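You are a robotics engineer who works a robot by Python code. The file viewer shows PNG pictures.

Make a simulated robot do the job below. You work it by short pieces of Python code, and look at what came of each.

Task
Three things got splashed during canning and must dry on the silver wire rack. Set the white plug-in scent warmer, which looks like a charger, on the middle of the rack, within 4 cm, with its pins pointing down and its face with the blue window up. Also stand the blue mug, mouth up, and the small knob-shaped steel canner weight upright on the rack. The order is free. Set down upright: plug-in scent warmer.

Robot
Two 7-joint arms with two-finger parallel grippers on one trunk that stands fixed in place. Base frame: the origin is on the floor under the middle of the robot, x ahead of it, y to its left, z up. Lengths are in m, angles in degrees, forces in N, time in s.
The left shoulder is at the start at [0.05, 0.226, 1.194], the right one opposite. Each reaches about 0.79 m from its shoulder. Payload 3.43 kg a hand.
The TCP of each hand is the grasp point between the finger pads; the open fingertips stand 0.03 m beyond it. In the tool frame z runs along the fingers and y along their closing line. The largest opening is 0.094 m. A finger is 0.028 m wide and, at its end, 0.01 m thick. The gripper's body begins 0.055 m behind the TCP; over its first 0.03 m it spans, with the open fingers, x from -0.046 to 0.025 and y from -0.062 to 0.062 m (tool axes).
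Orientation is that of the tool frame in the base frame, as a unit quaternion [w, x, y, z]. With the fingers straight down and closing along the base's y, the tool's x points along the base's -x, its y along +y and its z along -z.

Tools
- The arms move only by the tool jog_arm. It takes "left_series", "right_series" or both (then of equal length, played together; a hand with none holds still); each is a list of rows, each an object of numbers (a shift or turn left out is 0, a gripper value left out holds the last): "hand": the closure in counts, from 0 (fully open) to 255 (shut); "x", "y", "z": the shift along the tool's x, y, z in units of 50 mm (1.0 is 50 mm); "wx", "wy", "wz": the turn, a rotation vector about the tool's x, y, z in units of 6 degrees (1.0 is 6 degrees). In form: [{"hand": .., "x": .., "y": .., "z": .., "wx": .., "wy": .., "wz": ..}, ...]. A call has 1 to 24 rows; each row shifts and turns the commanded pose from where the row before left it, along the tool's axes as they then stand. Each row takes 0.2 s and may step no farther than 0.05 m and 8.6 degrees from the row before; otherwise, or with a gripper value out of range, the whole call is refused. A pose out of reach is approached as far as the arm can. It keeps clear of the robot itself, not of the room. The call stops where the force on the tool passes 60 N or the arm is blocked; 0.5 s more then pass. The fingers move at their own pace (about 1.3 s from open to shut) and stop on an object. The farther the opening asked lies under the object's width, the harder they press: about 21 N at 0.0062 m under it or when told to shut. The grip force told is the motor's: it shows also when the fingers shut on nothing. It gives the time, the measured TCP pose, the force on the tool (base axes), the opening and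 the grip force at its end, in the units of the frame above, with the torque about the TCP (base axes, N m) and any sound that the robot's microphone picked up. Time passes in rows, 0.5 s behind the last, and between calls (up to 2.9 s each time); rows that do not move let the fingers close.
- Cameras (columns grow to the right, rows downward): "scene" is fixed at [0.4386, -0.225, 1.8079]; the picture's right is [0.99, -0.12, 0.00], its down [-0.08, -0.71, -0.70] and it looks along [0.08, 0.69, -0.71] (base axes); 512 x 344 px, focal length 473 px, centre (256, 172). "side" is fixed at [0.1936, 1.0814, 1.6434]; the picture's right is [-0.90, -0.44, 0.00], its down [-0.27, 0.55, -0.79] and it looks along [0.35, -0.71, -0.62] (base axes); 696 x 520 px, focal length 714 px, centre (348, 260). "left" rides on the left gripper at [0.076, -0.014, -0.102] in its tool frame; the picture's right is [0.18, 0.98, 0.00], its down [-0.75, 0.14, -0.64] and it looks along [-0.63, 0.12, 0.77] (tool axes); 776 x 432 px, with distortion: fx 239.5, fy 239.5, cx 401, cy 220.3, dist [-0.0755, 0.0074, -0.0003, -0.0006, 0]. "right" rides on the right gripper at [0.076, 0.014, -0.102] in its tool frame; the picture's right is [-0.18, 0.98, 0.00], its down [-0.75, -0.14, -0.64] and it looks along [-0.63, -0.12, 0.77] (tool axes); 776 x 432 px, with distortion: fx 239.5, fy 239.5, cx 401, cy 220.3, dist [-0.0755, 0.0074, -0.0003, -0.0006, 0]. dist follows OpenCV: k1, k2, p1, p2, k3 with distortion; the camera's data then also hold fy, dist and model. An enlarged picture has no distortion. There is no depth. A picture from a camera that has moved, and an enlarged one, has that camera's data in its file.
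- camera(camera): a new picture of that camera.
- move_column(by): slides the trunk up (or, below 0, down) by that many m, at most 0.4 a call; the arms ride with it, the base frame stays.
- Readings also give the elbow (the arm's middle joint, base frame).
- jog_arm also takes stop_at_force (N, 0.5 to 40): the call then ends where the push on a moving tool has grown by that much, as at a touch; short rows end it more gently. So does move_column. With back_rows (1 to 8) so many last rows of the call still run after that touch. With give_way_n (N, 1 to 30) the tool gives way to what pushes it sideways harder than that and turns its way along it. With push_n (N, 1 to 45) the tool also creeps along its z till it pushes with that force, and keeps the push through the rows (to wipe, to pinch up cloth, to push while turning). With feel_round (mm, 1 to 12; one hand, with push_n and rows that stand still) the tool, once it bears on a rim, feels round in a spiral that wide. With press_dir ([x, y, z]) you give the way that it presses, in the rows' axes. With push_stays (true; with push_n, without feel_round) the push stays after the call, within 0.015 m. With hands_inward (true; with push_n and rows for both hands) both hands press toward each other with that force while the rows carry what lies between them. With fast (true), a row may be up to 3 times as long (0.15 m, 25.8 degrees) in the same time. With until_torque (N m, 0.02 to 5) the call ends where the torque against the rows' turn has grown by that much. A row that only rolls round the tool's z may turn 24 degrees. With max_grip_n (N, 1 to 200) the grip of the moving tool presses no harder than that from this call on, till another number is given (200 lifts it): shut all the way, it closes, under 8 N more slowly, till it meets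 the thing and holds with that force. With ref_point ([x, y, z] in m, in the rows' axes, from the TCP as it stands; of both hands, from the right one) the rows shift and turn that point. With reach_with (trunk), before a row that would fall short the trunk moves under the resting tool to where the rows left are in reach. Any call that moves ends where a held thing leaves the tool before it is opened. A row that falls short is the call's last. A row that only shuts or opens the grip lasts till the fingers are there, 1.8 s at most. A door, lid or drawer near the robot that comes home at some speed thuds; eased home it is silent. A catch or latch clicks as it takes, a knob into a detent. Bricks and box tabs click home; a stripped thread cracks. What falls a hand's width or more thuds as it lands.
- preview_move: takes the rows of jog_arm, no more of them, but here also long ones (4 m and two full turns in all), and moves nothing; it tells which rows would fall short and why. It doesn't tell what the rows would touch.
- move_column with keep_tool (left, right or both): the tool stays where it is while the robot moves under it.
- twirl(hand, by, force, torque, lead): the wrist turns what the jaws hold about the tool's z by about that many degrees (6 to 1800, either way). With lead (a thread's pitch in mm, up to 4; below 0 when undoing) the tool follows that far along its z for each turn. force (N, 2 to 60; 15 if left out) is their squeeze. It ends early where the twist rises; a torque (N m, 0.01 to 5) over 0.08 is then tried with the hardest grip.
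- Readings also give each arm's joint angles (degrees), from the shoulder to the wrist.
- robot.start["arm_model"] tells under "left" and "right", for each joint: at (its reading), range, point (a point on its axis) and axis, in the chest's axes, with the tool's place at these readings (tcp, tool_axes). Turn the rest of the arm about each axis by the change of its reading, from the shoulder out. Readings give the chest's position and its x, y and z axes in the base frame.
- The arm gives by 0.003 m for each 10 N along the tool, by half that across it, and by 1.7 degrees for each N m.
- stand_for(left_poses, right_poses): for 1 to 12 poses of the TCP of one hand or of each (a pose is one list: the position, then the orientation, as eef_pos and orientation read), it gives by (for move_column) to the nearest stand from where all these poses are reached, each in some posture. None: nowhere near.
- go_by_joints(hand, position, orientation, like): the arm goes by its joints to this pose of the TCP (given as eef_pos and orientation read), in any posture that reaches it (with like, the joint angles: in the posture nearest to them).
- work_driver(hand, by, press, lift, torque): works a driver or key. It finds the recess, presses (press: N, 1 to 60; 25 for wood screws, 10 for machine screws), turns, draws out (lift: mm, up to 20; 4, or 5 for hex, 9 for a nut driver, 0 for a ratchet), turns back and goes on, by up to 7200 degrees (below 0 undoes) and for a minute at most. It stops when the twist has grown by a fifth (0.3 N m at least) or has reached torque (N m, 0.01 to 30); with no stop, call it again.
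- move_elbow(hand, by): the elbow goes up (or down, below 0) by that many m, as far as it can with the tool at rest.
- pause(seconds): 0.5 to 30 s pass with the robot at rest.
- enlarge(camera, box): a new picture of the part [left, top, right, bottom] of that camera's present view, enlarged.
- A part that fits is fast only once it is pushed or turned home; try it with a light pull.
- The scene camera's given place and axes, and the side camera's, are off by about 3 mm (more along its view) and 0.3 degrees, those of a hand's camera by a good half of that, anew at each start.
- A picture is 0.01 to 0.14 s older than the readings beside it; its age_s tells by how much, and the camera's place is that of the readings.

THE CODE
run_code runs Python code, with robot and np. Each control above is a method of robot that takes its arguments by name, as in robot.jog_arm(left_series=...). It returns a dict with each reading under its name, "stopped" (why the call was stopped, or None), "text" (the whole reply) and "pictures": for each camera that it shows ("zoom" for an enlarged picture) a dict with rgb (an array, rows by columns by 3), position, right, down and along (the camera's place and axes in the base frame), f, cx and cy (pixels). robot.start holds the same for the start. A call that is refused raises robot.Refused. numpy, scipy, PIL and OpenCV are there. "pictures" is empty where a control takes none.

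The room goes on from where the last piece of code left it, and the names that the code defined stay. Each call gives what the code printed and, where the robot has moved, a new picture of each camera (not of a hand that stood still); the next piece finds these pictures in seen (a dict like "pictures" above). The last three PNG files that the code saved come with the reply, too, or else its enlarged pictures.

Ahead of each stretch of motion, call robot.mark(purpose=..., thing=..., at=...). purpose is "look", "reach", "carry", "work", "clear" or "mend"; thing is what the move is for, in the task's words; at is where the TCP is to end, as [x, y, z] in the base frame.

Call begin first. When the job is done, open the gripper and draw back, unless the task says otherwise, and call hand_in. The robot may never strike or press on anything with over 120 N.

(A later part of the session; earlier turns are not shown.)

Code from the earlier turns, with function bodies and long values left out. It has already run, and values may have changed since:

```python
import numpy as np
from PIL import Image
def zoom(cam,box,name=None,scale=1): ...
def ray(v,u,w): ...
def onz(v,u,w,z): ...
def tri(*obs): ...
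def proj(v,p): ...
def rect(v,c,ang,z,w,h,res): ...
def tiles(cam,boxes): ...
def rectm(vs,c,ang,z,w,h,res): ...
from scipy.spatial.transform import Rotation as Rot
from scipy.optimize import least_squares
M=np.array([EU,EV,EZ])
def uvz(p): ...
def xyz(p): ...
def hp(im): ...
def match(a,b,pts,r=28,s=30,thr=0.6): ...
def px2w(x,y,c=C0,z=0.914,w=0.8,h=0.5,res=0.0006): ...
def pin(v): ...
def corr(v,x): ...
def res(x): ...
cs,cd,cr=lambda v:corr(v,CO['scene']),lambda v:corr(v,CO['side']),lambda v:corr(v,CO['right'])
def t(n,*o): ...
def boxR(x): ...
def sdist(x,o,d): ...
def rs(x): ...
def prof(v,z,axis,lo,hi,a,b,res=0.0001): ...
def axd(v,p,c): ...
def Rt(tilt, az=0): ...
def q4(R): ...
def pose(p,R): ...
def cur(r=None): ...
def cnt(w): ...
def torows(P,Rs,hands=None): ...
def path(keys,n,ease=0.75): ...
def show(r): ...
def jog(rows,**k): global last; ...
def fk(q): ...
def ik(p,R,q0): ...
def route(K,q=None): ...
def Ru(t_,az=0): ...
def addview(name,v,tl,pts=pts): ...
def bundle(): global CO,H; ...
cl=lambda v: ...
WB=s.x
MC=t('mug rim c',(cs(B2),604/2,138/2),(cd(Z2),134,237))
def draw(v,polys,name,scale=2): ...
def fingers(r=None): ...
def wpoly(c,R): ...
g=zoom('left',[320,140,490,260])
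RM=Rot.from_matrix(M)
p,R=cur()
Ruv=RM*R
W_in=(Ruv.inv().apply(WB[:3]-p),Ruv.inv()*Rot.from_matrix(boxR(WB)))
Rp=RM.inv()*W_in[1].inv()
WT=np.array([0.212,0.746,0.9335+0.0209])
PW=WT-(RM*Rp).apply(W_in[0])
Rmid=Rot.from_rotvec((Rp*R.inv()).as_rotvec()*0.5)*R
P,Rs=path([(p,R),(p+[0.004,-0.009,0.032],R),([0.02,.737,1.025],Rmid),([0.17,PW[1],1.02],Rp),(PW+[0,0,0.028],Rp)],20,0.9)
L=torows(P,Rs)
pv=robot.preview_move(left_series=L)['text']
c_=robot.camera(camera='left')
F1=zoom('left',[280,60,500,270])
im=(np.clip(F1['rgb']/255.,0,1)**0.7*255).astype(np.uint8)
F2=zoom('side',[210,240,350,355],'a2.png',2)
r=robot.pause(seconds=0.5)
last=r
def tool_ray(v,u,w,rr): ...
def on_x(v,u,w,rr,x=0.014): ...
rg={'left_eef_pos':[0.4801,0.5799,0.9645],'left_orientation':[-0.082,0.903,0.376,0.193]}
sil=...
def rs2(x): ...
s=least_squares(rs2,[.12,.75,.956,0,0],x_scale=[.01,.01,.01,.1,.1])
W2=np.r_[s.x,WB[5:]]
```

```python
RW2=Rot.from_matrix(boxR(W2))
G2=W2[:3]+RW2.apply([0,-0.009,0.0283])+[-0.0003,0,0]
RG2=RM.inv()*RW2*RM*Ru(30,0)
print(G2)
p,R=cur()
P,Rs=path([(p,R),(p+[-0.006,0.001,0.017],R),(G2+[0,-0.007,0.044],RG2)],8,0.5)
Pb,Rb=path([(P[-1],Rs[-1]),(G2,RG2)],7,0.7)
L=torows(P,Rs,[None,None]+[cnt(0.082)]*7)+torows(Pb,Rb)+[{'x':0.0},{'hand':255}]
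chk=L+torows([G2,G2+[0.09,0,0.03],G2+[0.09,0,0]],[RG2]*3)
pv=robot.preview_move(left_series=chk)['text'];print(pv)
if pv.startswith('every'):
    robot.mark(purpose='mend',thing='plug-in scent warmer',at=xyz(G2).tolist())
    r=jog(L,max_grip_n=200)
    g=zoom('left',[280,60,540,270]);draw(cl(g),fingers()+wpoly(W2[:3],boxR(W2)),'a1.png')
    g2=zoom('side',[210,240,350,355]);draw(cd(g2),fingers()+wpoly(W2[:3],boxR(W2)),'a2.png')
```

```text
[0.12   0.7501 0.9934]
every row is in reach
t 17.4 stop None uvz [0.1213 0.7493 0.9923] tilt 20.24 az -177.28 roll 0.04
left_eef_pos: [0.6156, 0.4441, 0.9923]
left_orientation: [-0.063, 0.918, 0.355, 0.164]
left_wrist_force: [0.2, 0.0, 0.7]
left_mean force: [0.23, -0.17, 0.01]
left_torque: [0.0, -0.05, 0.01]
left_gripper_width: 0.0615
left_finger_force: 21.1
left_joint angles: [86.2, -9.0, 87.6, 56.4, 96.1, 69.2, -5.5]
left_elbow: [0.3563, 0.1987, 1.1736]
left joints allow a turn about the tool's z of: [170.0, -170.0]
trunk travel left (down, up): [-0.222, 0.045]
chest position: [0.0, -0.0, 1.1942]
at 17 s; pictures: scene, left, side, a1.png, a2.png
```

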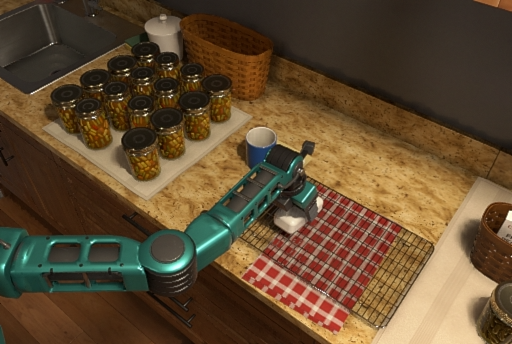

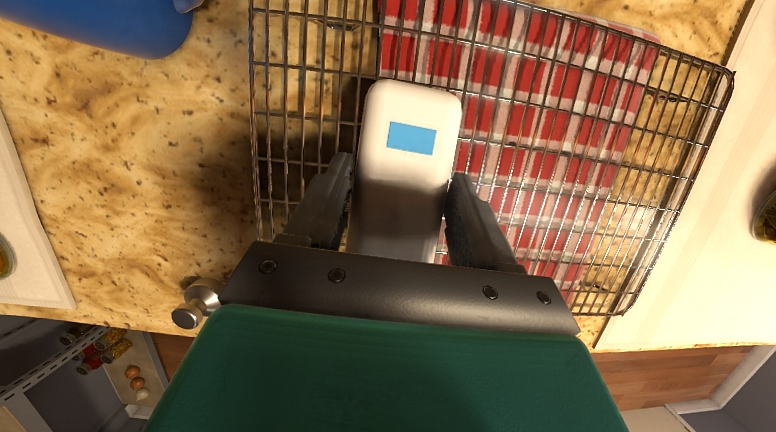

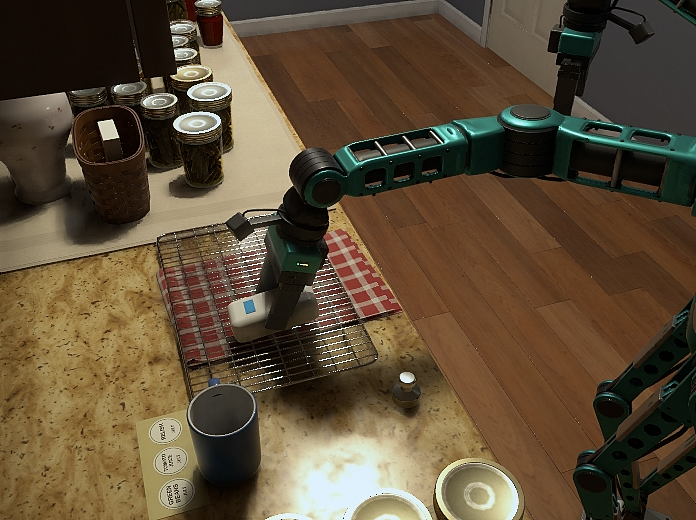

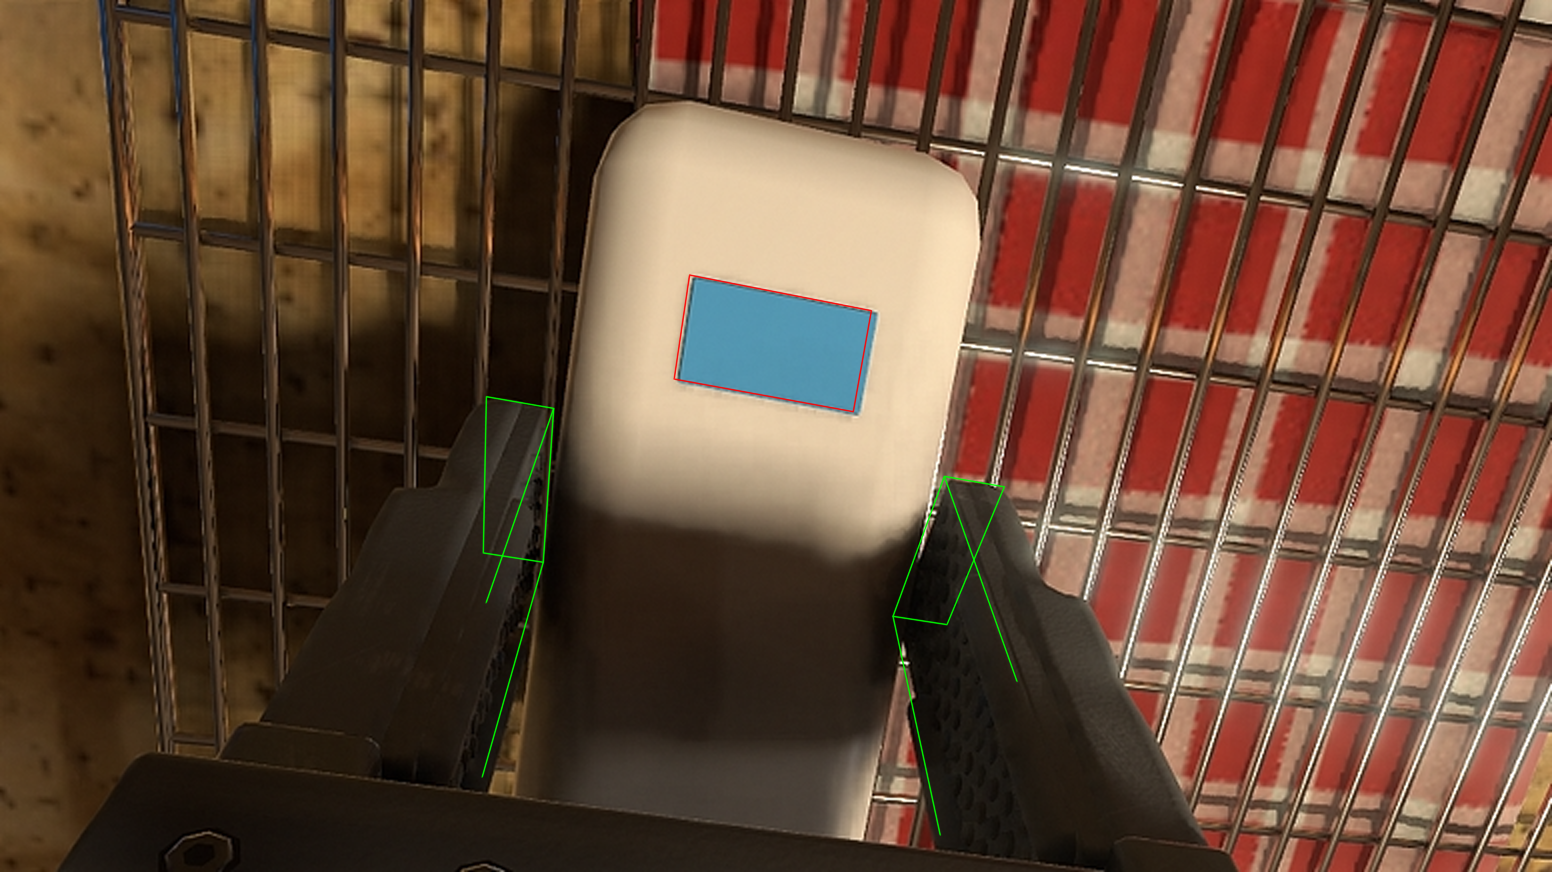

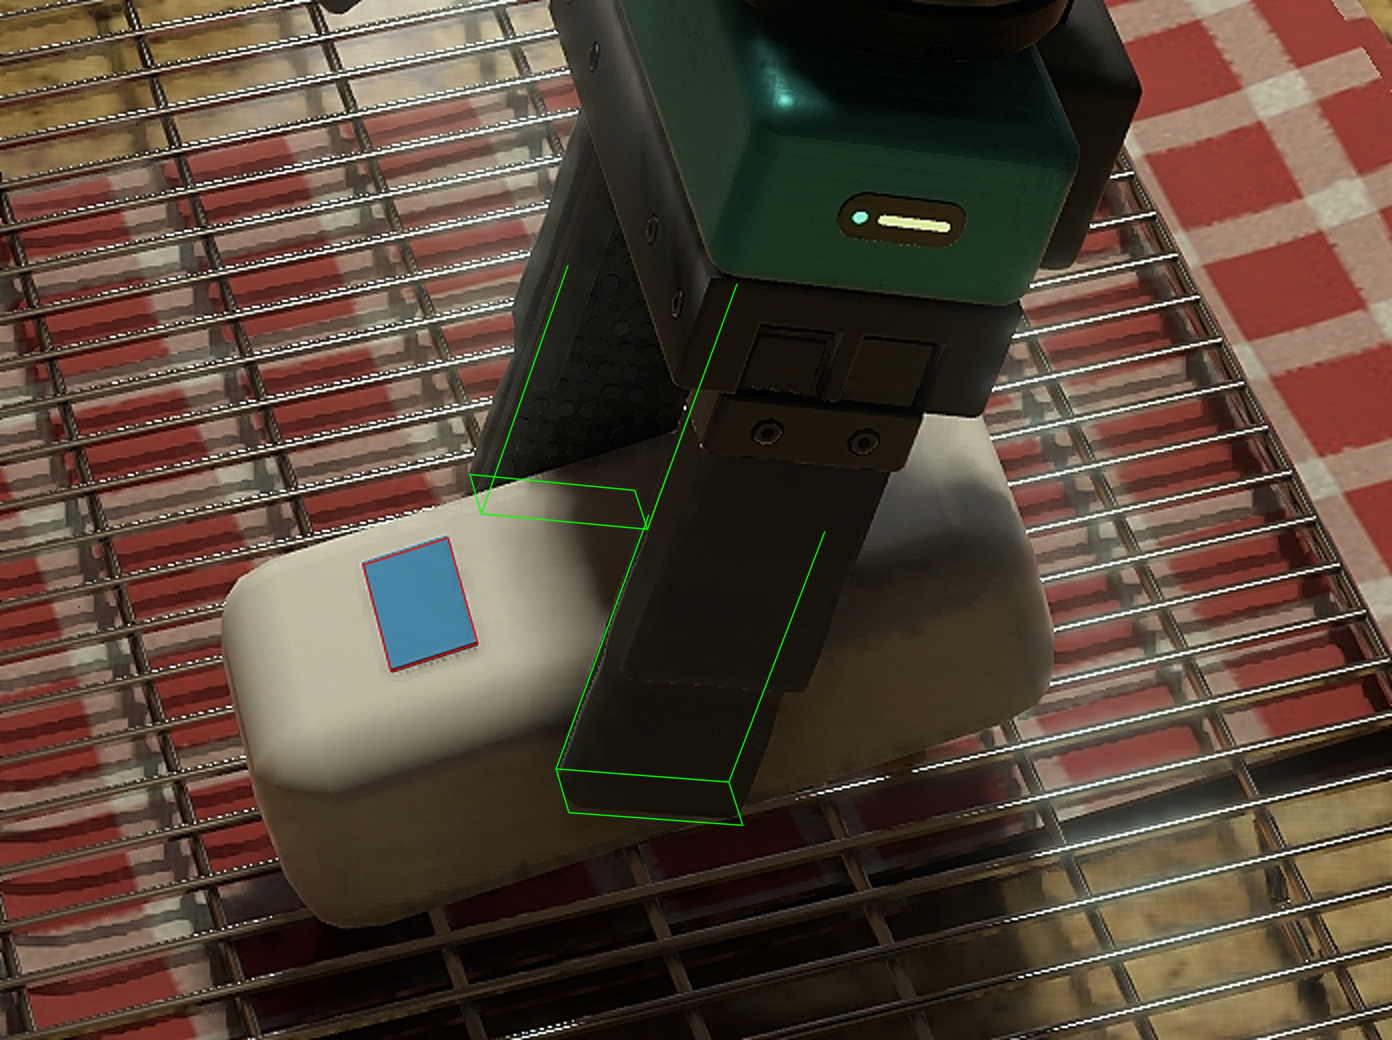

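```python
G3=W2[:3]+RW2.apply([0,-0.009,0.034])+[0.0002,0,0];print(G3)
p,R=cur()
P,Rs=path([(p,R),(G3,R)],2,0.5)
L=[{'hand':cnt(0.069)}]+torows(P,Rs)+[{'x':0.0},{'hand':255}]
robot.mark(purpose='mend',thing='plug-in scent warmer',at=xyz(G3).tolist())
r=jog(L)
g=zoom('left',[280,60,540,270]);draw(cl(g),fingers()+wpoly(W2[:3],boxR(W2)),'a1.png')
```

```text
[0.1205 0.7511 0.999 ]
t 19.6 stop None uvz [0.1194 0.7506 1.0005] tilt 20.35 az -177.16 roll 0.07
left_eef_pos: [0.6152, 0.4463, 1.0005]
left_orientation: [-0.063, 0.918, 0.354, 0.165]
left_wrist_force: [-0.4, -0.3, 0.2]
left_mean force: [-0.06, -0.18, 0.12]
left_torque: [0.01, -0.01, 0.02]
left_gripper_width: 0.0574
left_finger_force: 20.7
left_joint angles: [86.9, -8.7, 87.3, 56.2, 95.8, 69.9, -5.5]
left_elbow: [0.3537, 0.1963, 1.1797]
left joints allow a turn about the tool's z of: [170.0, -170.0]
trunk travel left (down, up): [-0.222, 0.045]
chest position: [0.0, -0.0, 1.1942]
at 20 s; pictures: scene, left, side, a1.png
```

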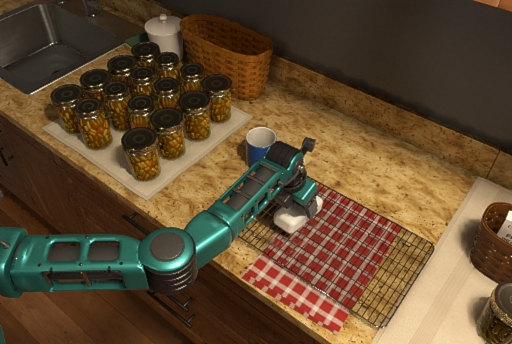

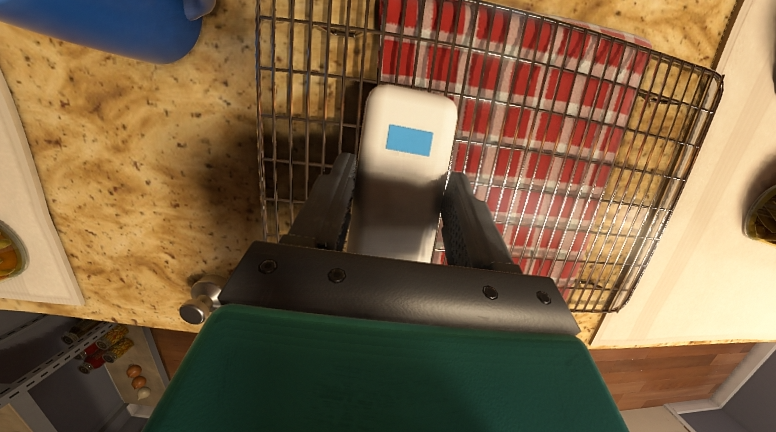

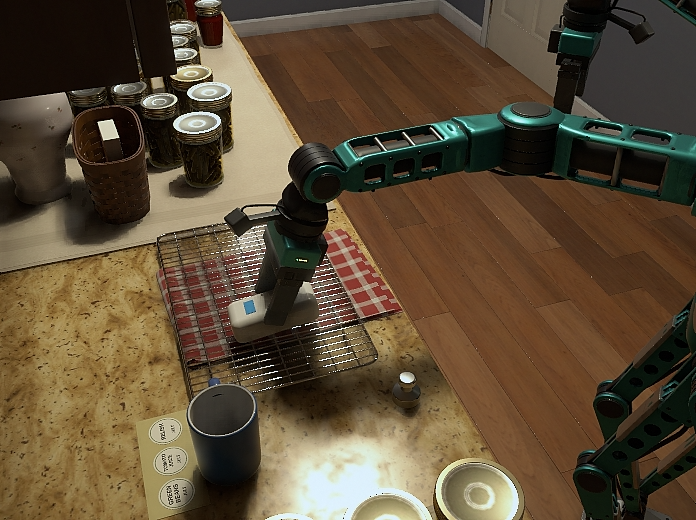

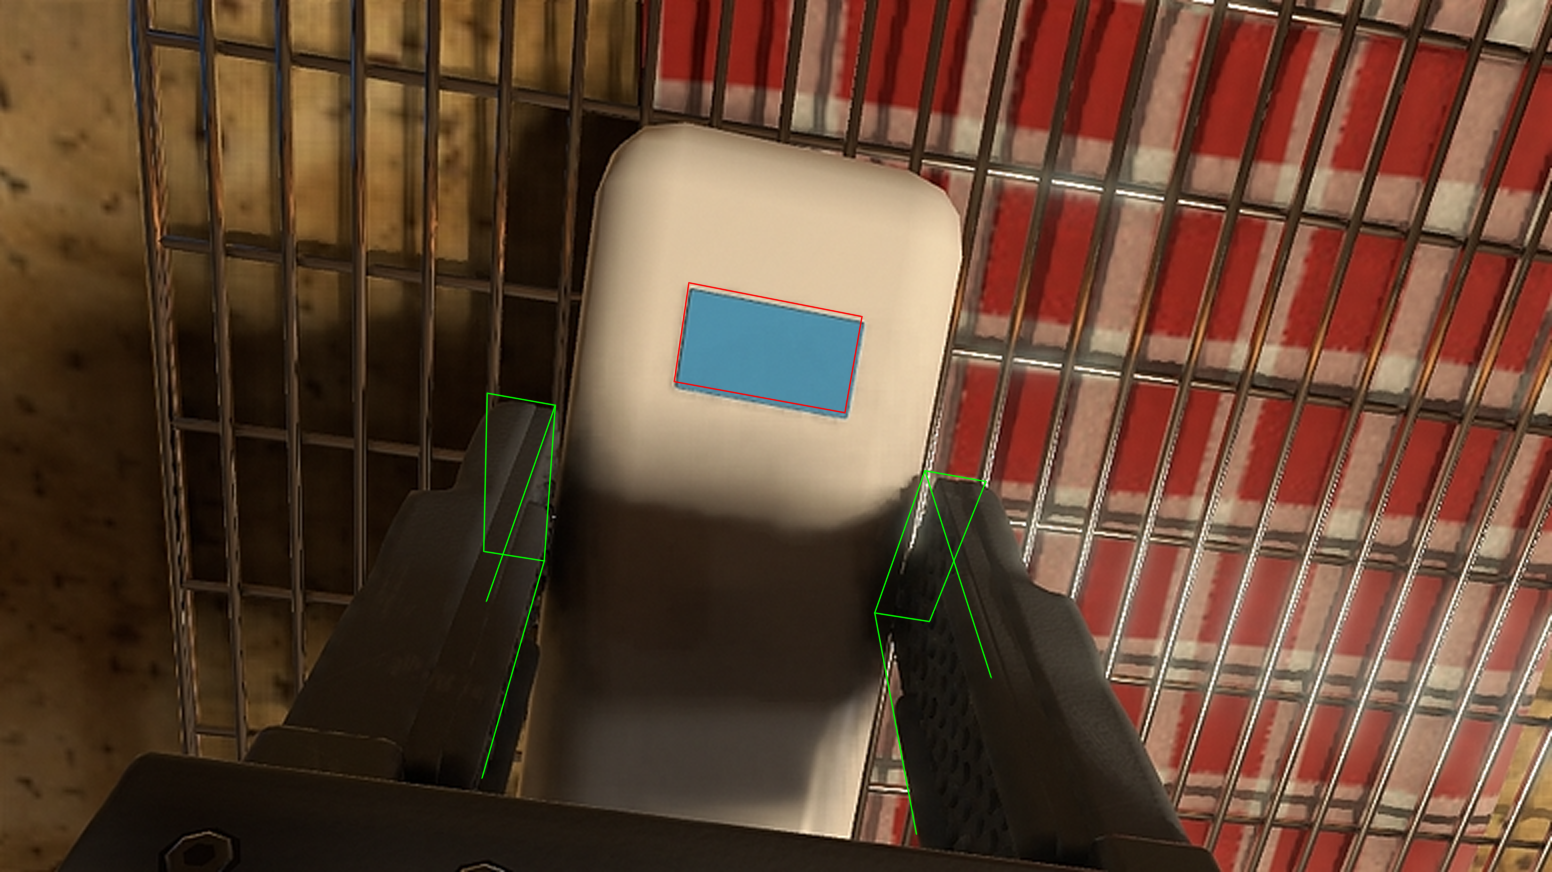

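```python
p,R=cur();Ruv=RM*R
W_in=(Ruv.inv().apply(W2[:3]+[-0.0003,0,0]-p),Ruv.inv()*RW2)
PIN=np.array([0,-0.032,-0.0372]);FAR=np.array([0,0.0621,-0.0209]);RT=0.933
print('pins now',W2[:3]+RW2.apply(PIN),'far edge',W2[:3]+RW2.apply(FAR))
def tcp_for(pinpos,tilt):
    Rw=Rot.from_euler('X',-tilt,degrees=True);c=np.array(pinpos)-Rw.apply(PIN);Rr_=Rw*W_in[1].inv()
    return c-Rr_.apply(W_in[0]),RM.inv()*Rr_
PU,PV=0.212,0.7145
hov=tcp_for([PU,PV,RT+0.012],6);lev=tcp_for([PU,PV,RT-0.0163],0);til=tcp_for([PU,PV,RT],9.7)
print(hov[0],lev[0],til[0])
P,Rs=path([(p,R),(p+[0.002,0,0.014],R),((p+hov[0])/2+[0,0,0.014],Rot.concatenate([R,hov[1]]).mean()),hov],12,0.85)
L=torows(P,Rs)+[{'x':0.0}]*2
pv=robot.preview_move(left_series=L+torows([hov[0],til[0],lev[0]],[hov[1],til[1],lev[1]]))['text'];print(pv)
if pv.startswith('every'):
    robot.mark(purpose='carry',thing='plug-in scent warmer',at=xyz(til[0]).tolist())
    r=jog(L)
    def wnow():
        p,R=cur();Ruv=RM*R;return p+Ruv.apply(W_in[0]),(Ruv*W_in[1]).as_matrix()
    grid=[(np.array([[0.212+0.0125*i,v_,0.932] for v_ in np.linspace(.63,.89,10)]),(0,255,255)) for i in(-4,0,4)]+[(np.array([[u_,0.7605+0.0325*i,0.930] for u_ in np.linspace(.02,.4,10)]),(0,255,255)) for i in(-2,-1,0)]
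    g=zoom('left',[280,40,540,270]);draw(cl(g),grid+wpoly(*wnow()),'a1.png')
    g2=zoom('side',[195,220,335,335]);draw(cd(g2),grid+wpoly(*wnow()),'a2.png')
```

```text
pins now [0.1186 0.7165 0.9327] far edge [0.1233 0.8119 0.933 ]
[0.2114 0.7442 1.0148] [0.2114 0.7367 0.9893] [0.2114 0.7486 1.0008]
every row is in reach
t 22.6 stop None uvz [0.2117 0.7468 1.0129] tilt 23.90 az -179.97 roll -0.10
left_eef_pos: [0.6778, 0.3784, 1.0129]
left_orientation: [-0.08, 0.904, 0.374, 0.191]
left_wrist_force: [1.2, -0.5, -0.4]
left_mean force: [-0.09, 0.24, -1.01]
left_torque: [-0.03, -0.03, -0.03]
left_gripper_width: 0.0574
left_finger_force: 21.0
left_joint angles: [86.9, -7.6, 82.3, 35.6, 90.3, 68.9, 18.5]
left_elbow: [0.3514, 0.2049, 1.1794]
left joints allow a turn about the tool's z of: [190.0, -150.0]
trunk travel left (down, up): [-0.222, 0.045]
chest position: [0.0001, 0.0002, 1.1942]
at 23 s; pictures: scene, left, side, a1.png, a2.png
```

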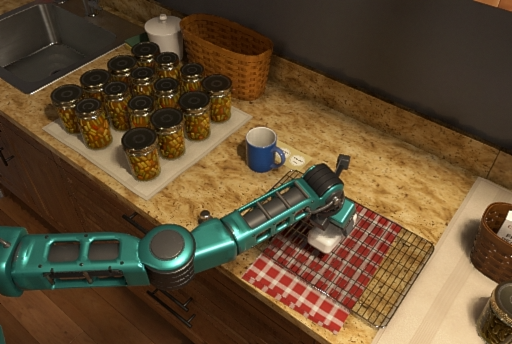

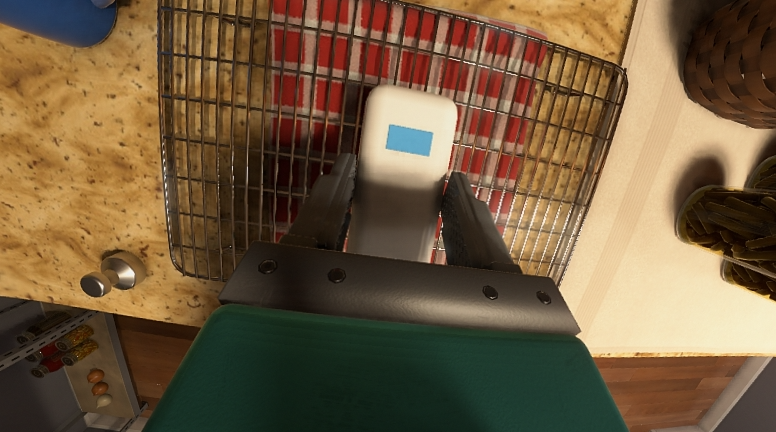

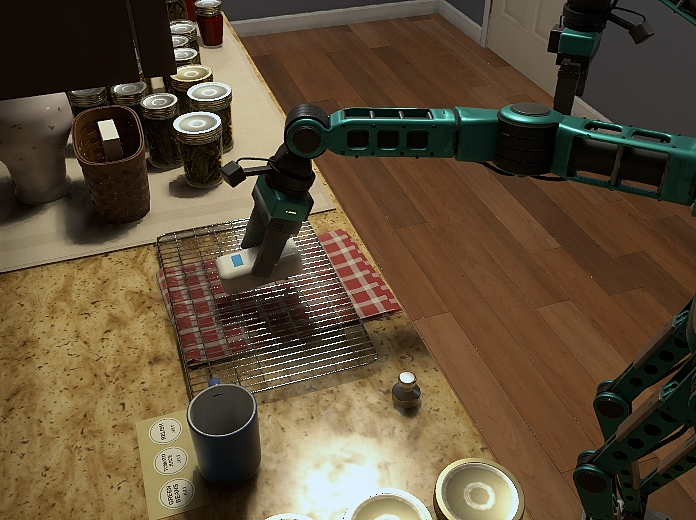

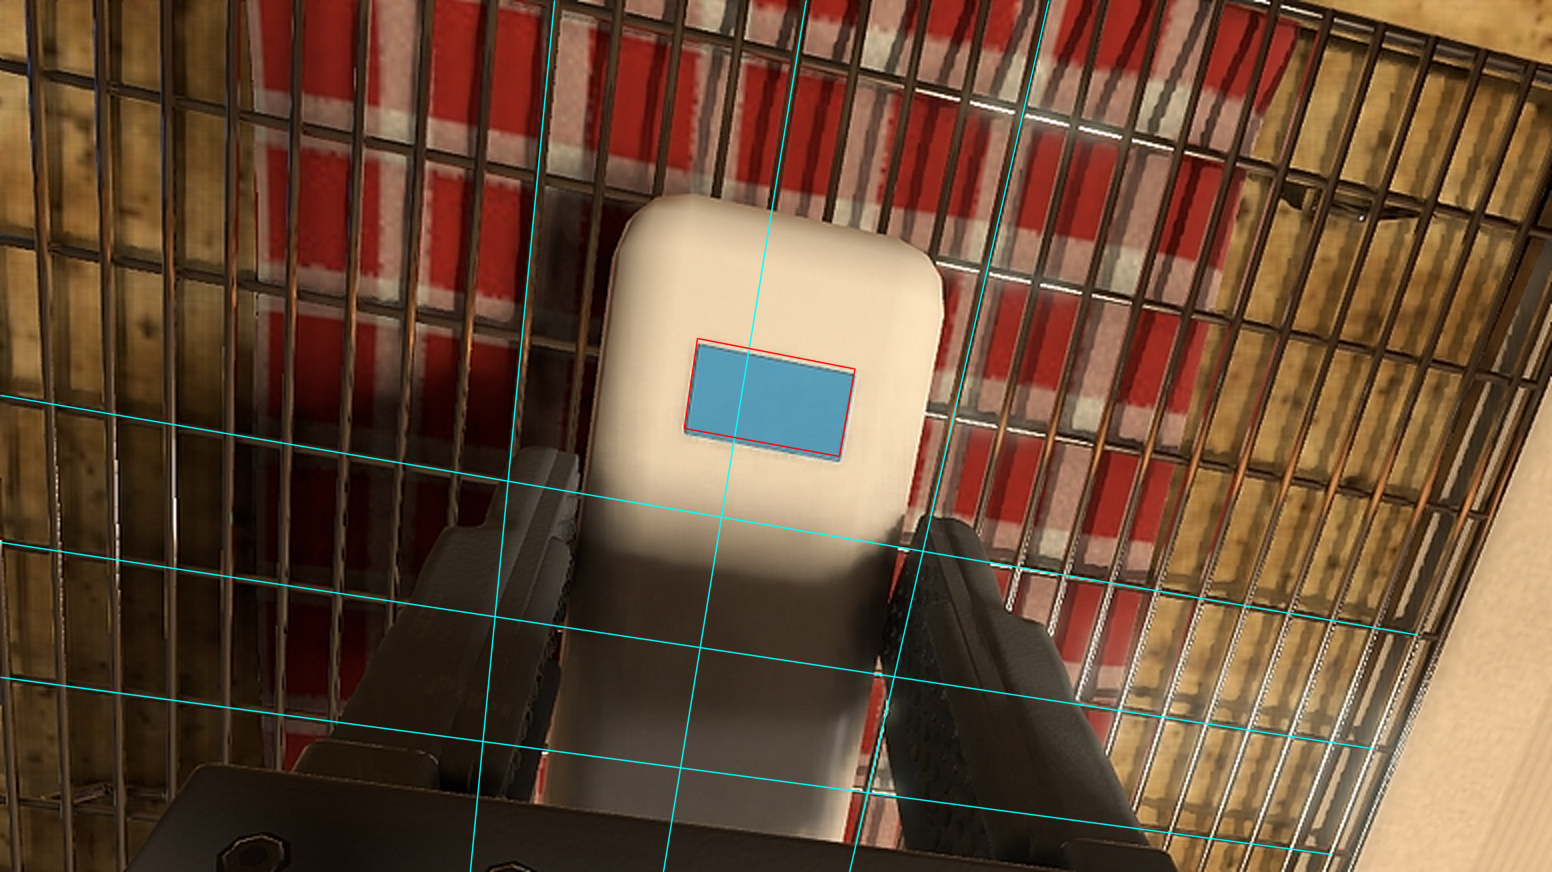

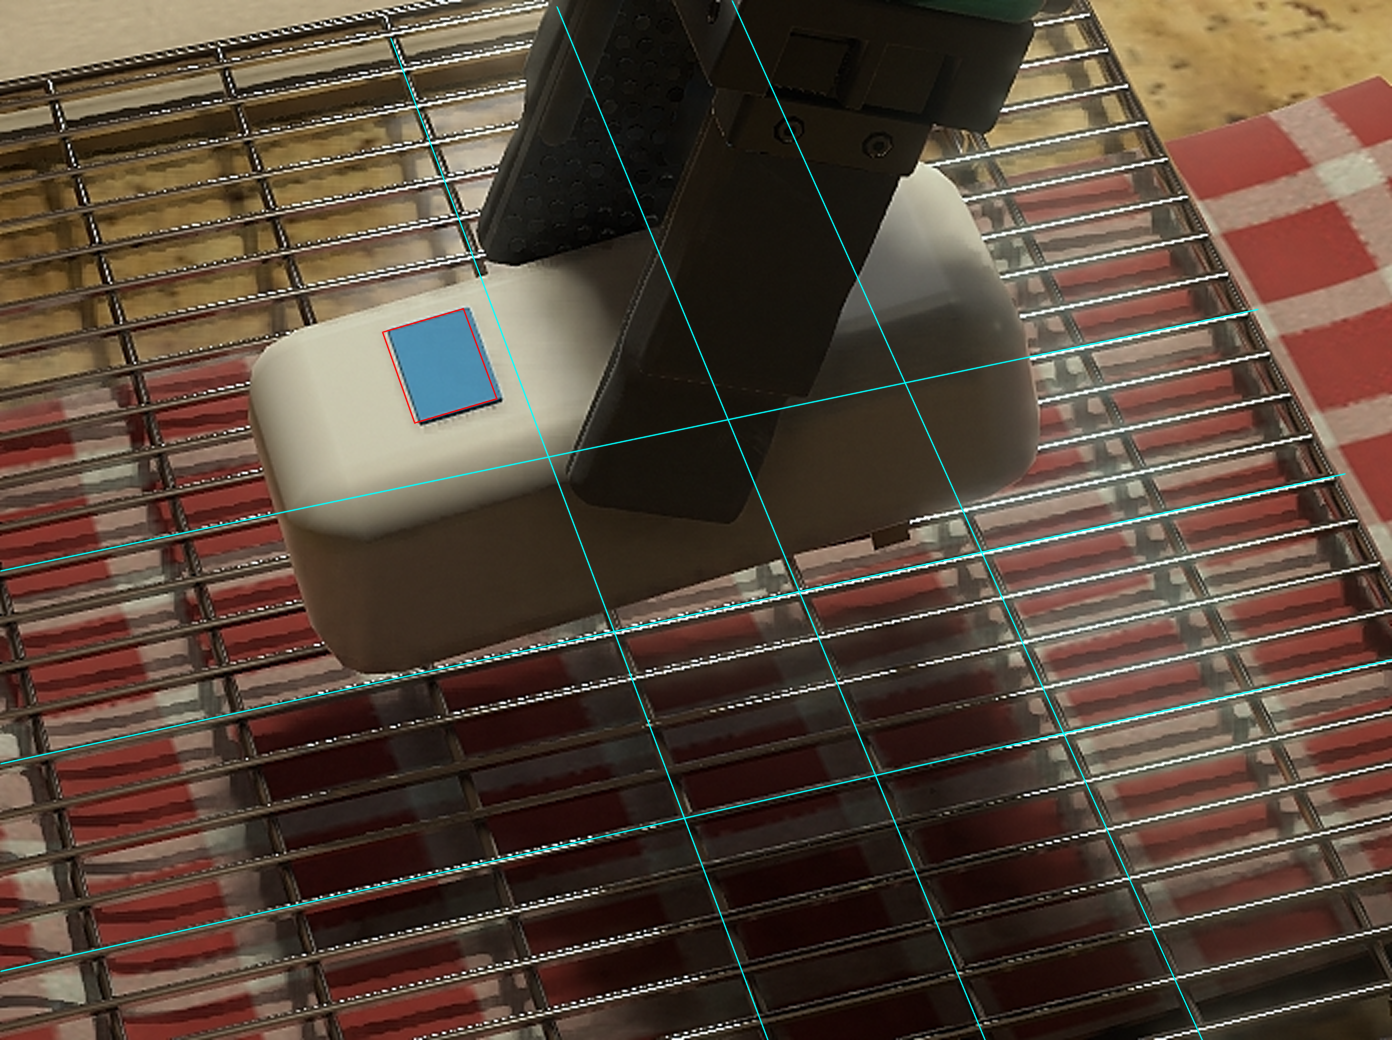

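```python
def wrep():
    c,Rw=wnow();print('centre',c,'pins',c+Rw@PIN,'far',c+Rw@FAR,'tilt',np.degrees(np.arccos(Rw[2,2])));return c+Rw@PIN
pn=wrep()
k1=tcp_for([PU,0.715,RT-0.001],6);k2=tcp_for([PU,0.715,RT-0.0168],0)
P,Rs=path([cur(),k1],7,0);Pb,Rb=path([k1,k2],9,0)
r=jog(torows(P,Rs)+torows(Pb,Rb),stop_at_force=2.5)
pn=wrep()
g2=zoom('side',[195,220,335,335]);draw(cd(g2),wpoly(*wnow()),'a2.png')
```

```text
centre [0.2122 0.7528 0.9767] pins [0.2121 0.717  0.9431] far [0.2121 0.8123 0.9493] tilt 6.115431460375448
t 25.1 stop stopped in row 10 (left hand): the force on the tool changed by as much as was asked; the commanded pose now lies on the row's line, as far along as the tool got uvz [0.2127 0.7429 1.0031] tilt 24.81 az -179.86 roll 0.12
left_eef_pos: [0.6757, 0.3749, 1.0031]
left_orientation: [-0.081, 0.903, 0.373, 0.199]
left_wrist_force: [-0.3, -0.8, 0.6]
left_torque: [-0.06, 0.05, 0.01]
left_gripper_width: 0.0574
left_finger_force: 21.2
left_joint angles: [85.6, -9.8, 82.6, 39.2, 90.9, 67.0, 17.2]
left_elbow: [0.3528, 0.1908, 1.1728]
left joints allow a turn about the tool's z of: [190.0, -150.0]
trunk travel left (down, up): [-0.222, 0.045]
chest position: [-0.0001, -0.0001, 1.1942]
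stopped in row 10 (left hand): the force on the tool changed by as much as was asked; the commanded pose now lies on the row's line, as far along as the tool got
centre [0.2133 0.7494 0.967 ] pins [0.2133 0.7141 0.9328] far [0.2135 0.8093 0.9405] tilt 5.211267050977244
at 25 s; pictures: scene, left, side, a2.png
```

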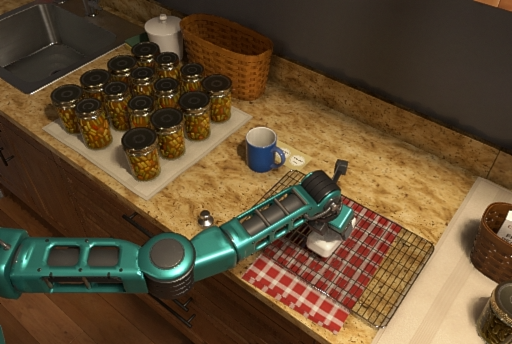

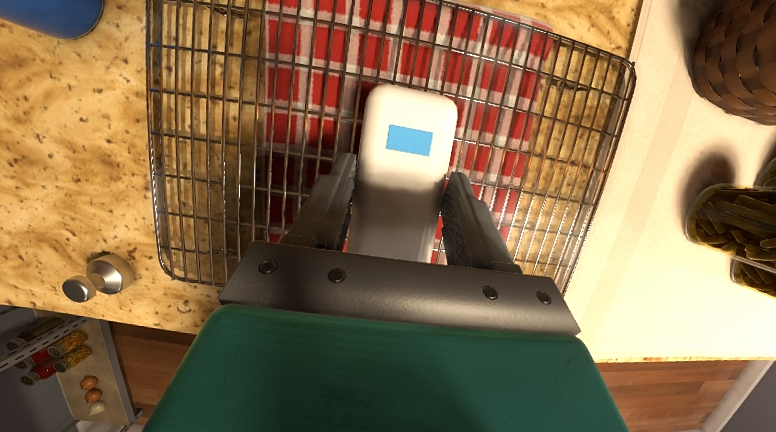

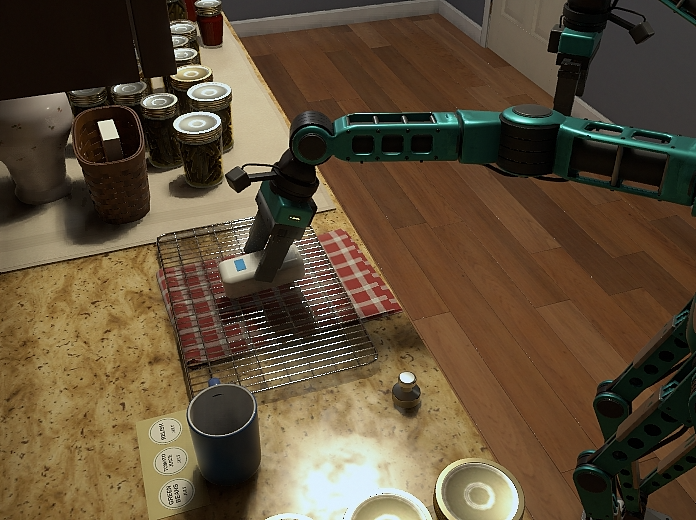

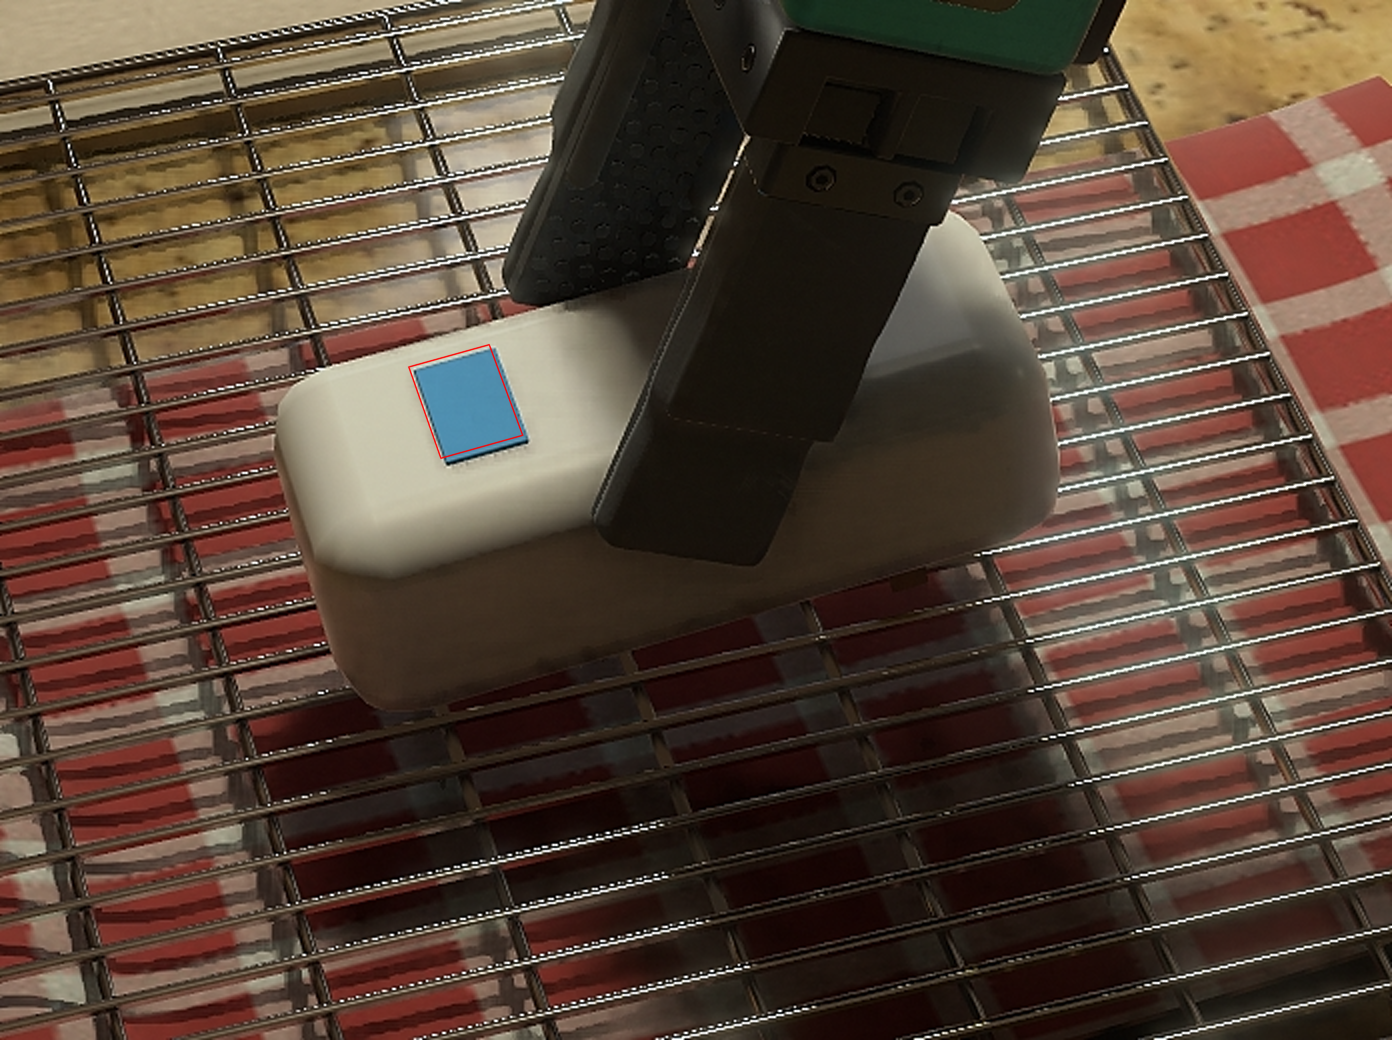

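```python
k1=tcp_for([pn[0],pn[1],RT+0.0003],9.6)
P,Rs=path([cur(),k1],5,0.5)
robot.mark(purpose='carry',thing='plug-in scent warmer',at=xyz(k1[0]).tolist())
r=jog(torows(P,Rs)+[{'x':0.0}]*2,stop_at_force=5)
pn=wrep();c,Rw=wnow()
if (c+Rw@FAR)[2]<RT+0.002 and pn[2]<RT+0.002:
    p,R=cur();up=p+[-0.003,-0.008,0.05]
    robot.mark(purpose='clear',thing='plug-in scent warmer',at=xyz(up).tolist())
    P,Rs=path([(p,R),(up,R)],5,0.6)
    r=jog([{'hand':cnt(0.074)}]+torows(P,Rs))
g2=zoom('side',[195,220,335,335],'a1.png',1.5)
m1=zoom('side',[165,370,285,495],'a2.png',1.5);m2=zoom('scene',[230,115,305,180],'a3.png',2)
```

```text
t 26.6 stop None uvz [0.2118 0.7481 1.0011] tilt 21.09 az -179.90 roll 0.24
left_eef_pos: [0.6788, 0.3792, 1.0011]
left_orientation: [-0.068, 0.909, 0.376, 0.17]
left_wrist_force: [-0.1, -0.6, 1.4]
left_mean force: [-0.54, -0.17, 0.39]
left_torque: [-0.09, 0.03, 0.01]
left_gripper_width: 0.0574
left_finger_force: 20.6
left_joint angles: [86.6, -3.2, 82.9, 27.8, 90.2, 70.5, 21.9]
left_elbow: [0.3519, 0.23, 1.1803]
left joints allow a turn about the tool's z of: [190.0, -150.0]
trunk travel left (down, up): [-0.222, 0.045]
chest position: [-0.0001, -0.0, 1.1942]
centre [0.2125 0.7523 0.9646] pins [0.2126 0.7149 0.9329] far [0.2127 0.8104 0.9344] tilt 8.931086423785745
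t 28.4 stop None uvz [0.2104 0.7415 1.0489] tilt 21.09 az -179.90 roll 0.24
left_eef_pos: [0.6731, 0.3755, 1.0489]
left_orientation: [-0.068, 0.909, 0.376, 0.17]
left_wrist_force: [-0.5, 0.1, -0.3]
left_torque: [-0.04, -0.03, 0.02]
left_gripper_width: 0.0747
left_finger_force: 0.2
left_joint angles: [91.0, -6.6, 82.3, 34.1, 89.6, 75.0, 18.1]
left_elbow: [0.3524, 0.2132, 1.2037]
left joints allow a turn about the tool's z of: [190.0, -150.0]
trunk travel left (down, up): [-0.222, 0.045]
chest position: [-0.0001, -0.0001, 1.1942]
at 28 s; pictures: scene, left, side, a1.png, a2.png, a3.png
```

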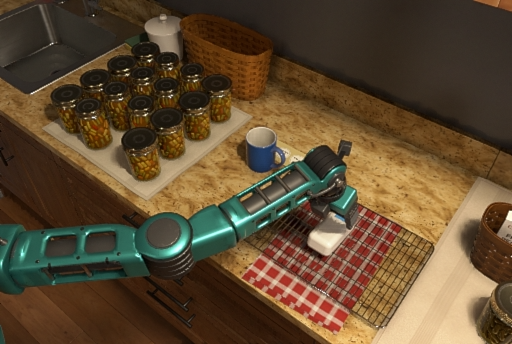

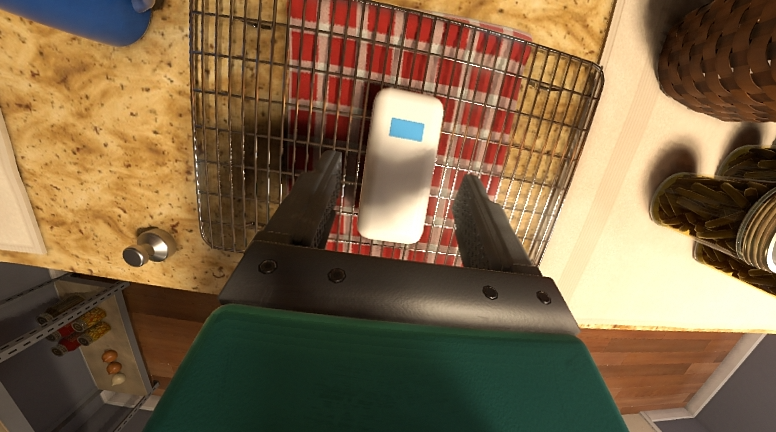

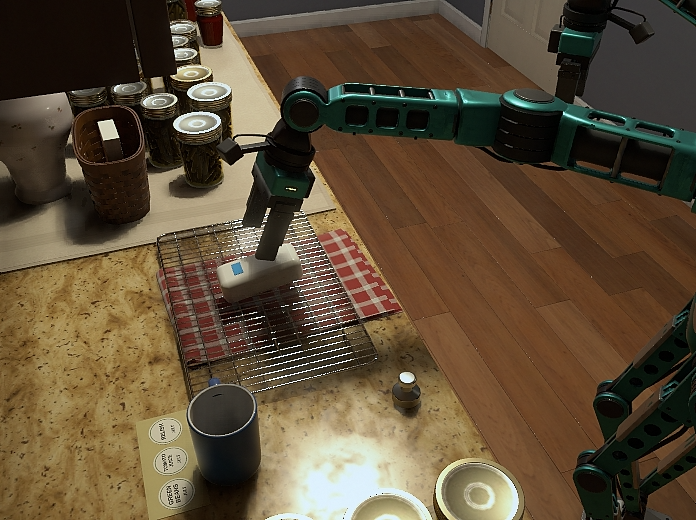

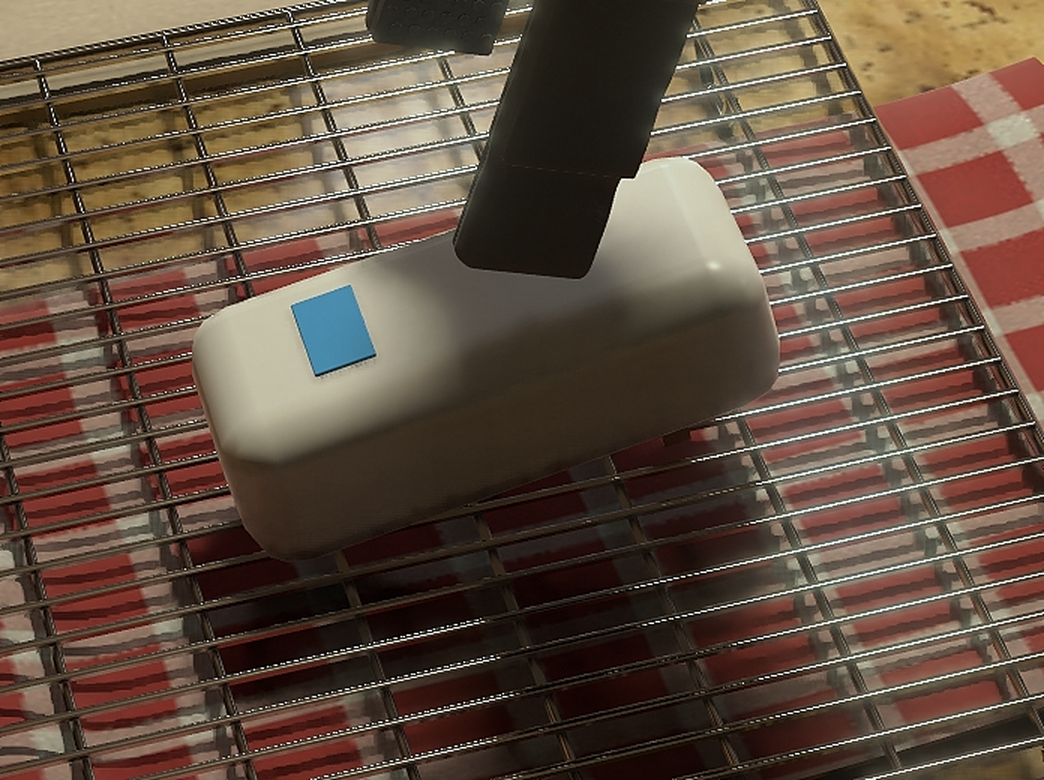

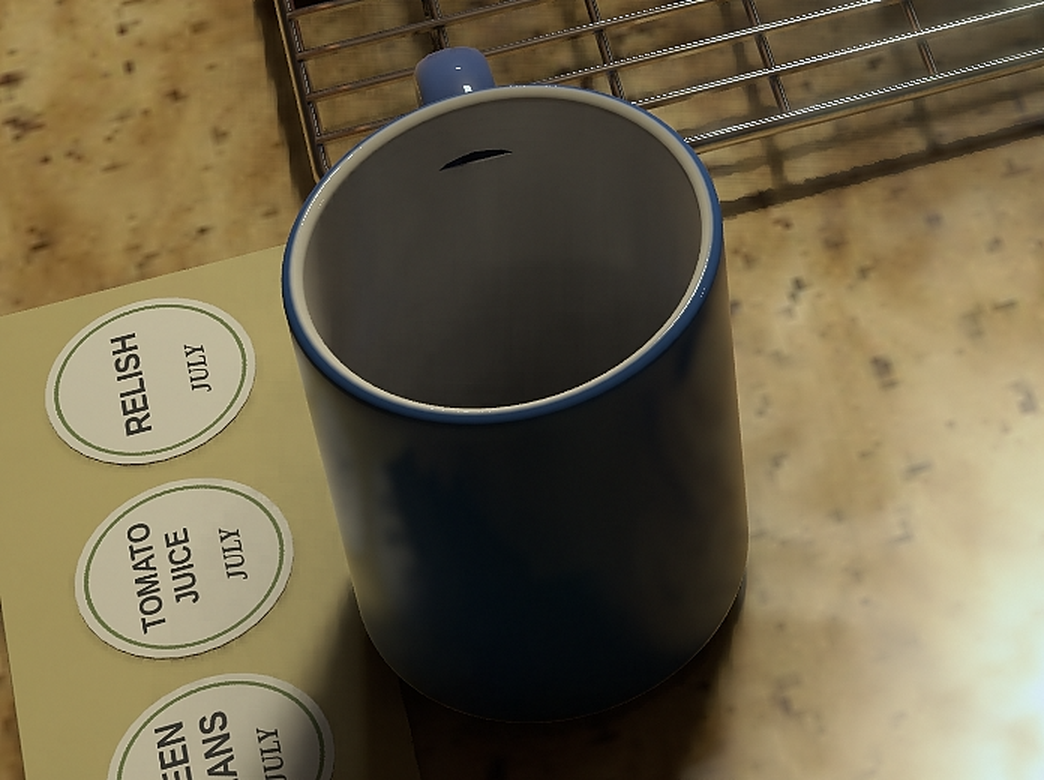

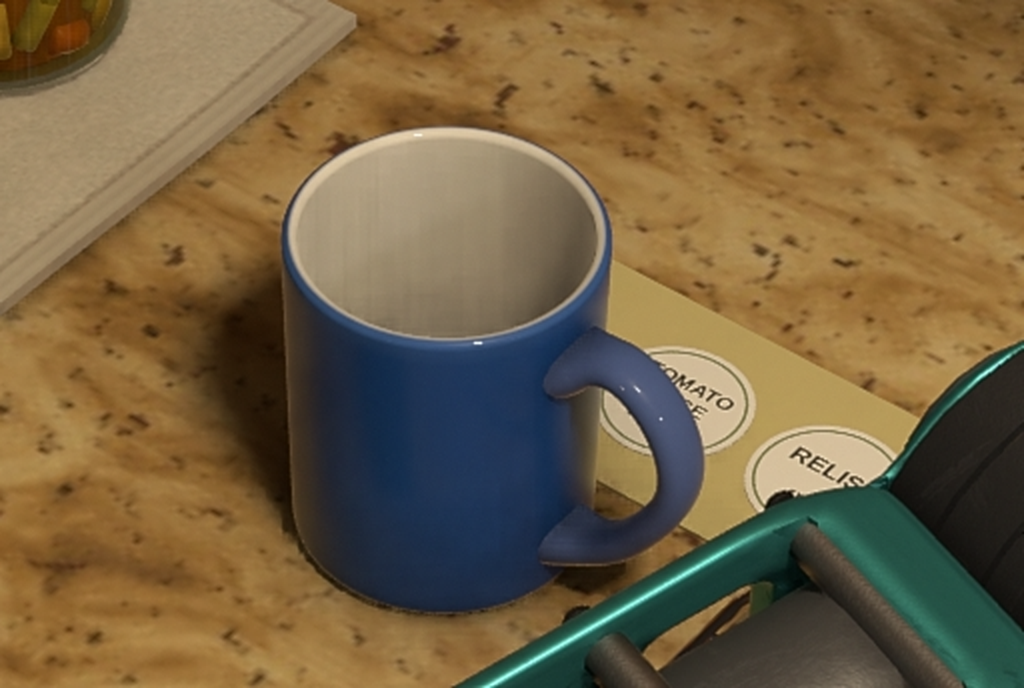

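```python
rimp=[(cd(m1),np.array([(305,270),(700,235),(480,407),(540,98),(380,140),(630,362)])/1.5),(cs(m2),np.array([(298,235),(597,240),(450,338),(445,139)])/2)]
s=least_squares(lambda x:[np.linalg.norm(uvz(onz(v,*p,x[2]))[:2]-x[:2])-x[3] for v,P in rimp for p in P],[*MC,.036]);print(s.x,s.fun);MC=s.x[:3]
AZ,TH=36,31
ha=np.array([np.sin(np.radians(AZ)),np.cos(np.radians(AZ)),0])
GM=np.array([MC[0],MC[1],1.0100+0.0135])-0.0115*ha;RGM=Ru(TH,AZ);print(GM)
pre=GM+[0,0,0.04]-0.004*ha
p,R=cur()
P,_=path([(p,R),([0.07,0.775,1.078],R),([-.05,0.832,1.078],R),(pre,R)],15,0.85)
_,Rs=path([(p,R),(pre,RGM)],15,0.85)
L=torows(P,Rs,[0.0]*16)
PM=np.array([0.076,0.795,GM[2]+0.018])
pv=robot.preview_move(left_series=L+torows([pre,GM,GM+[0,0,.05],PM],[RGM]*3+[Ru(TH,46)]))['text'];print(pv)
if pv.startswith('every'):
    robot.mark(purpose='reach',thing='blue mug',at=xyz(GM).tolist())
    r=jog(L)
    def circ(c,r_): a=np.linspace(0,2*np.pi,60);return np.array(c)+r_*np.c_[np.cos(a),np.sin(a),0*a]
    g=zoom('left',[260,60,560,270]);draw(cl(g),fingers()+[(circ(MC,.040),(255,0,0)),(circ(MC,s.x[3]),(255,0,0))],'a1.png')
```

```text
[-0.0721  0.8611  1.0094  0.036 ] [-0.0003 -0.0004  0.      0.      0.0009  0.0009 -0.0002 -0.0003 -0.0003
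 -0.0003]
[-0.0788  0.8518  1.0235]
every row is in reach
t 31.8 stop None uvz [-0.0822  0.8456  1.0649] tilt 31.09 az -144.08 roll -0.09
left_eef_pos: [0.5398, 0.6561, 1.0649]
left_orientation: [-0.022, 0.96, 0.076, 0.267]
left_wrist_force: [0.0, 0.1, -0.4]
left_torque: [0.01, 0.03, -0.02]
left_gripper_width: 0.0939
left_finger_force: 0.0
left_joint angles: [96.1, 25.7, 92.5, 42.3, 109.4, 74.8, -62.2]
left_elbow: [0.3129, 0.3742, 1.2222]
left joints allow a turn about the tool's z of: [110.0, -230.0]
trunk travel left (down, up): [-0.222, 0.045]
chest position: [0.0, 0.0001, 1.1942]
at 32 s; pictures: scene, left, side, a1.png
```

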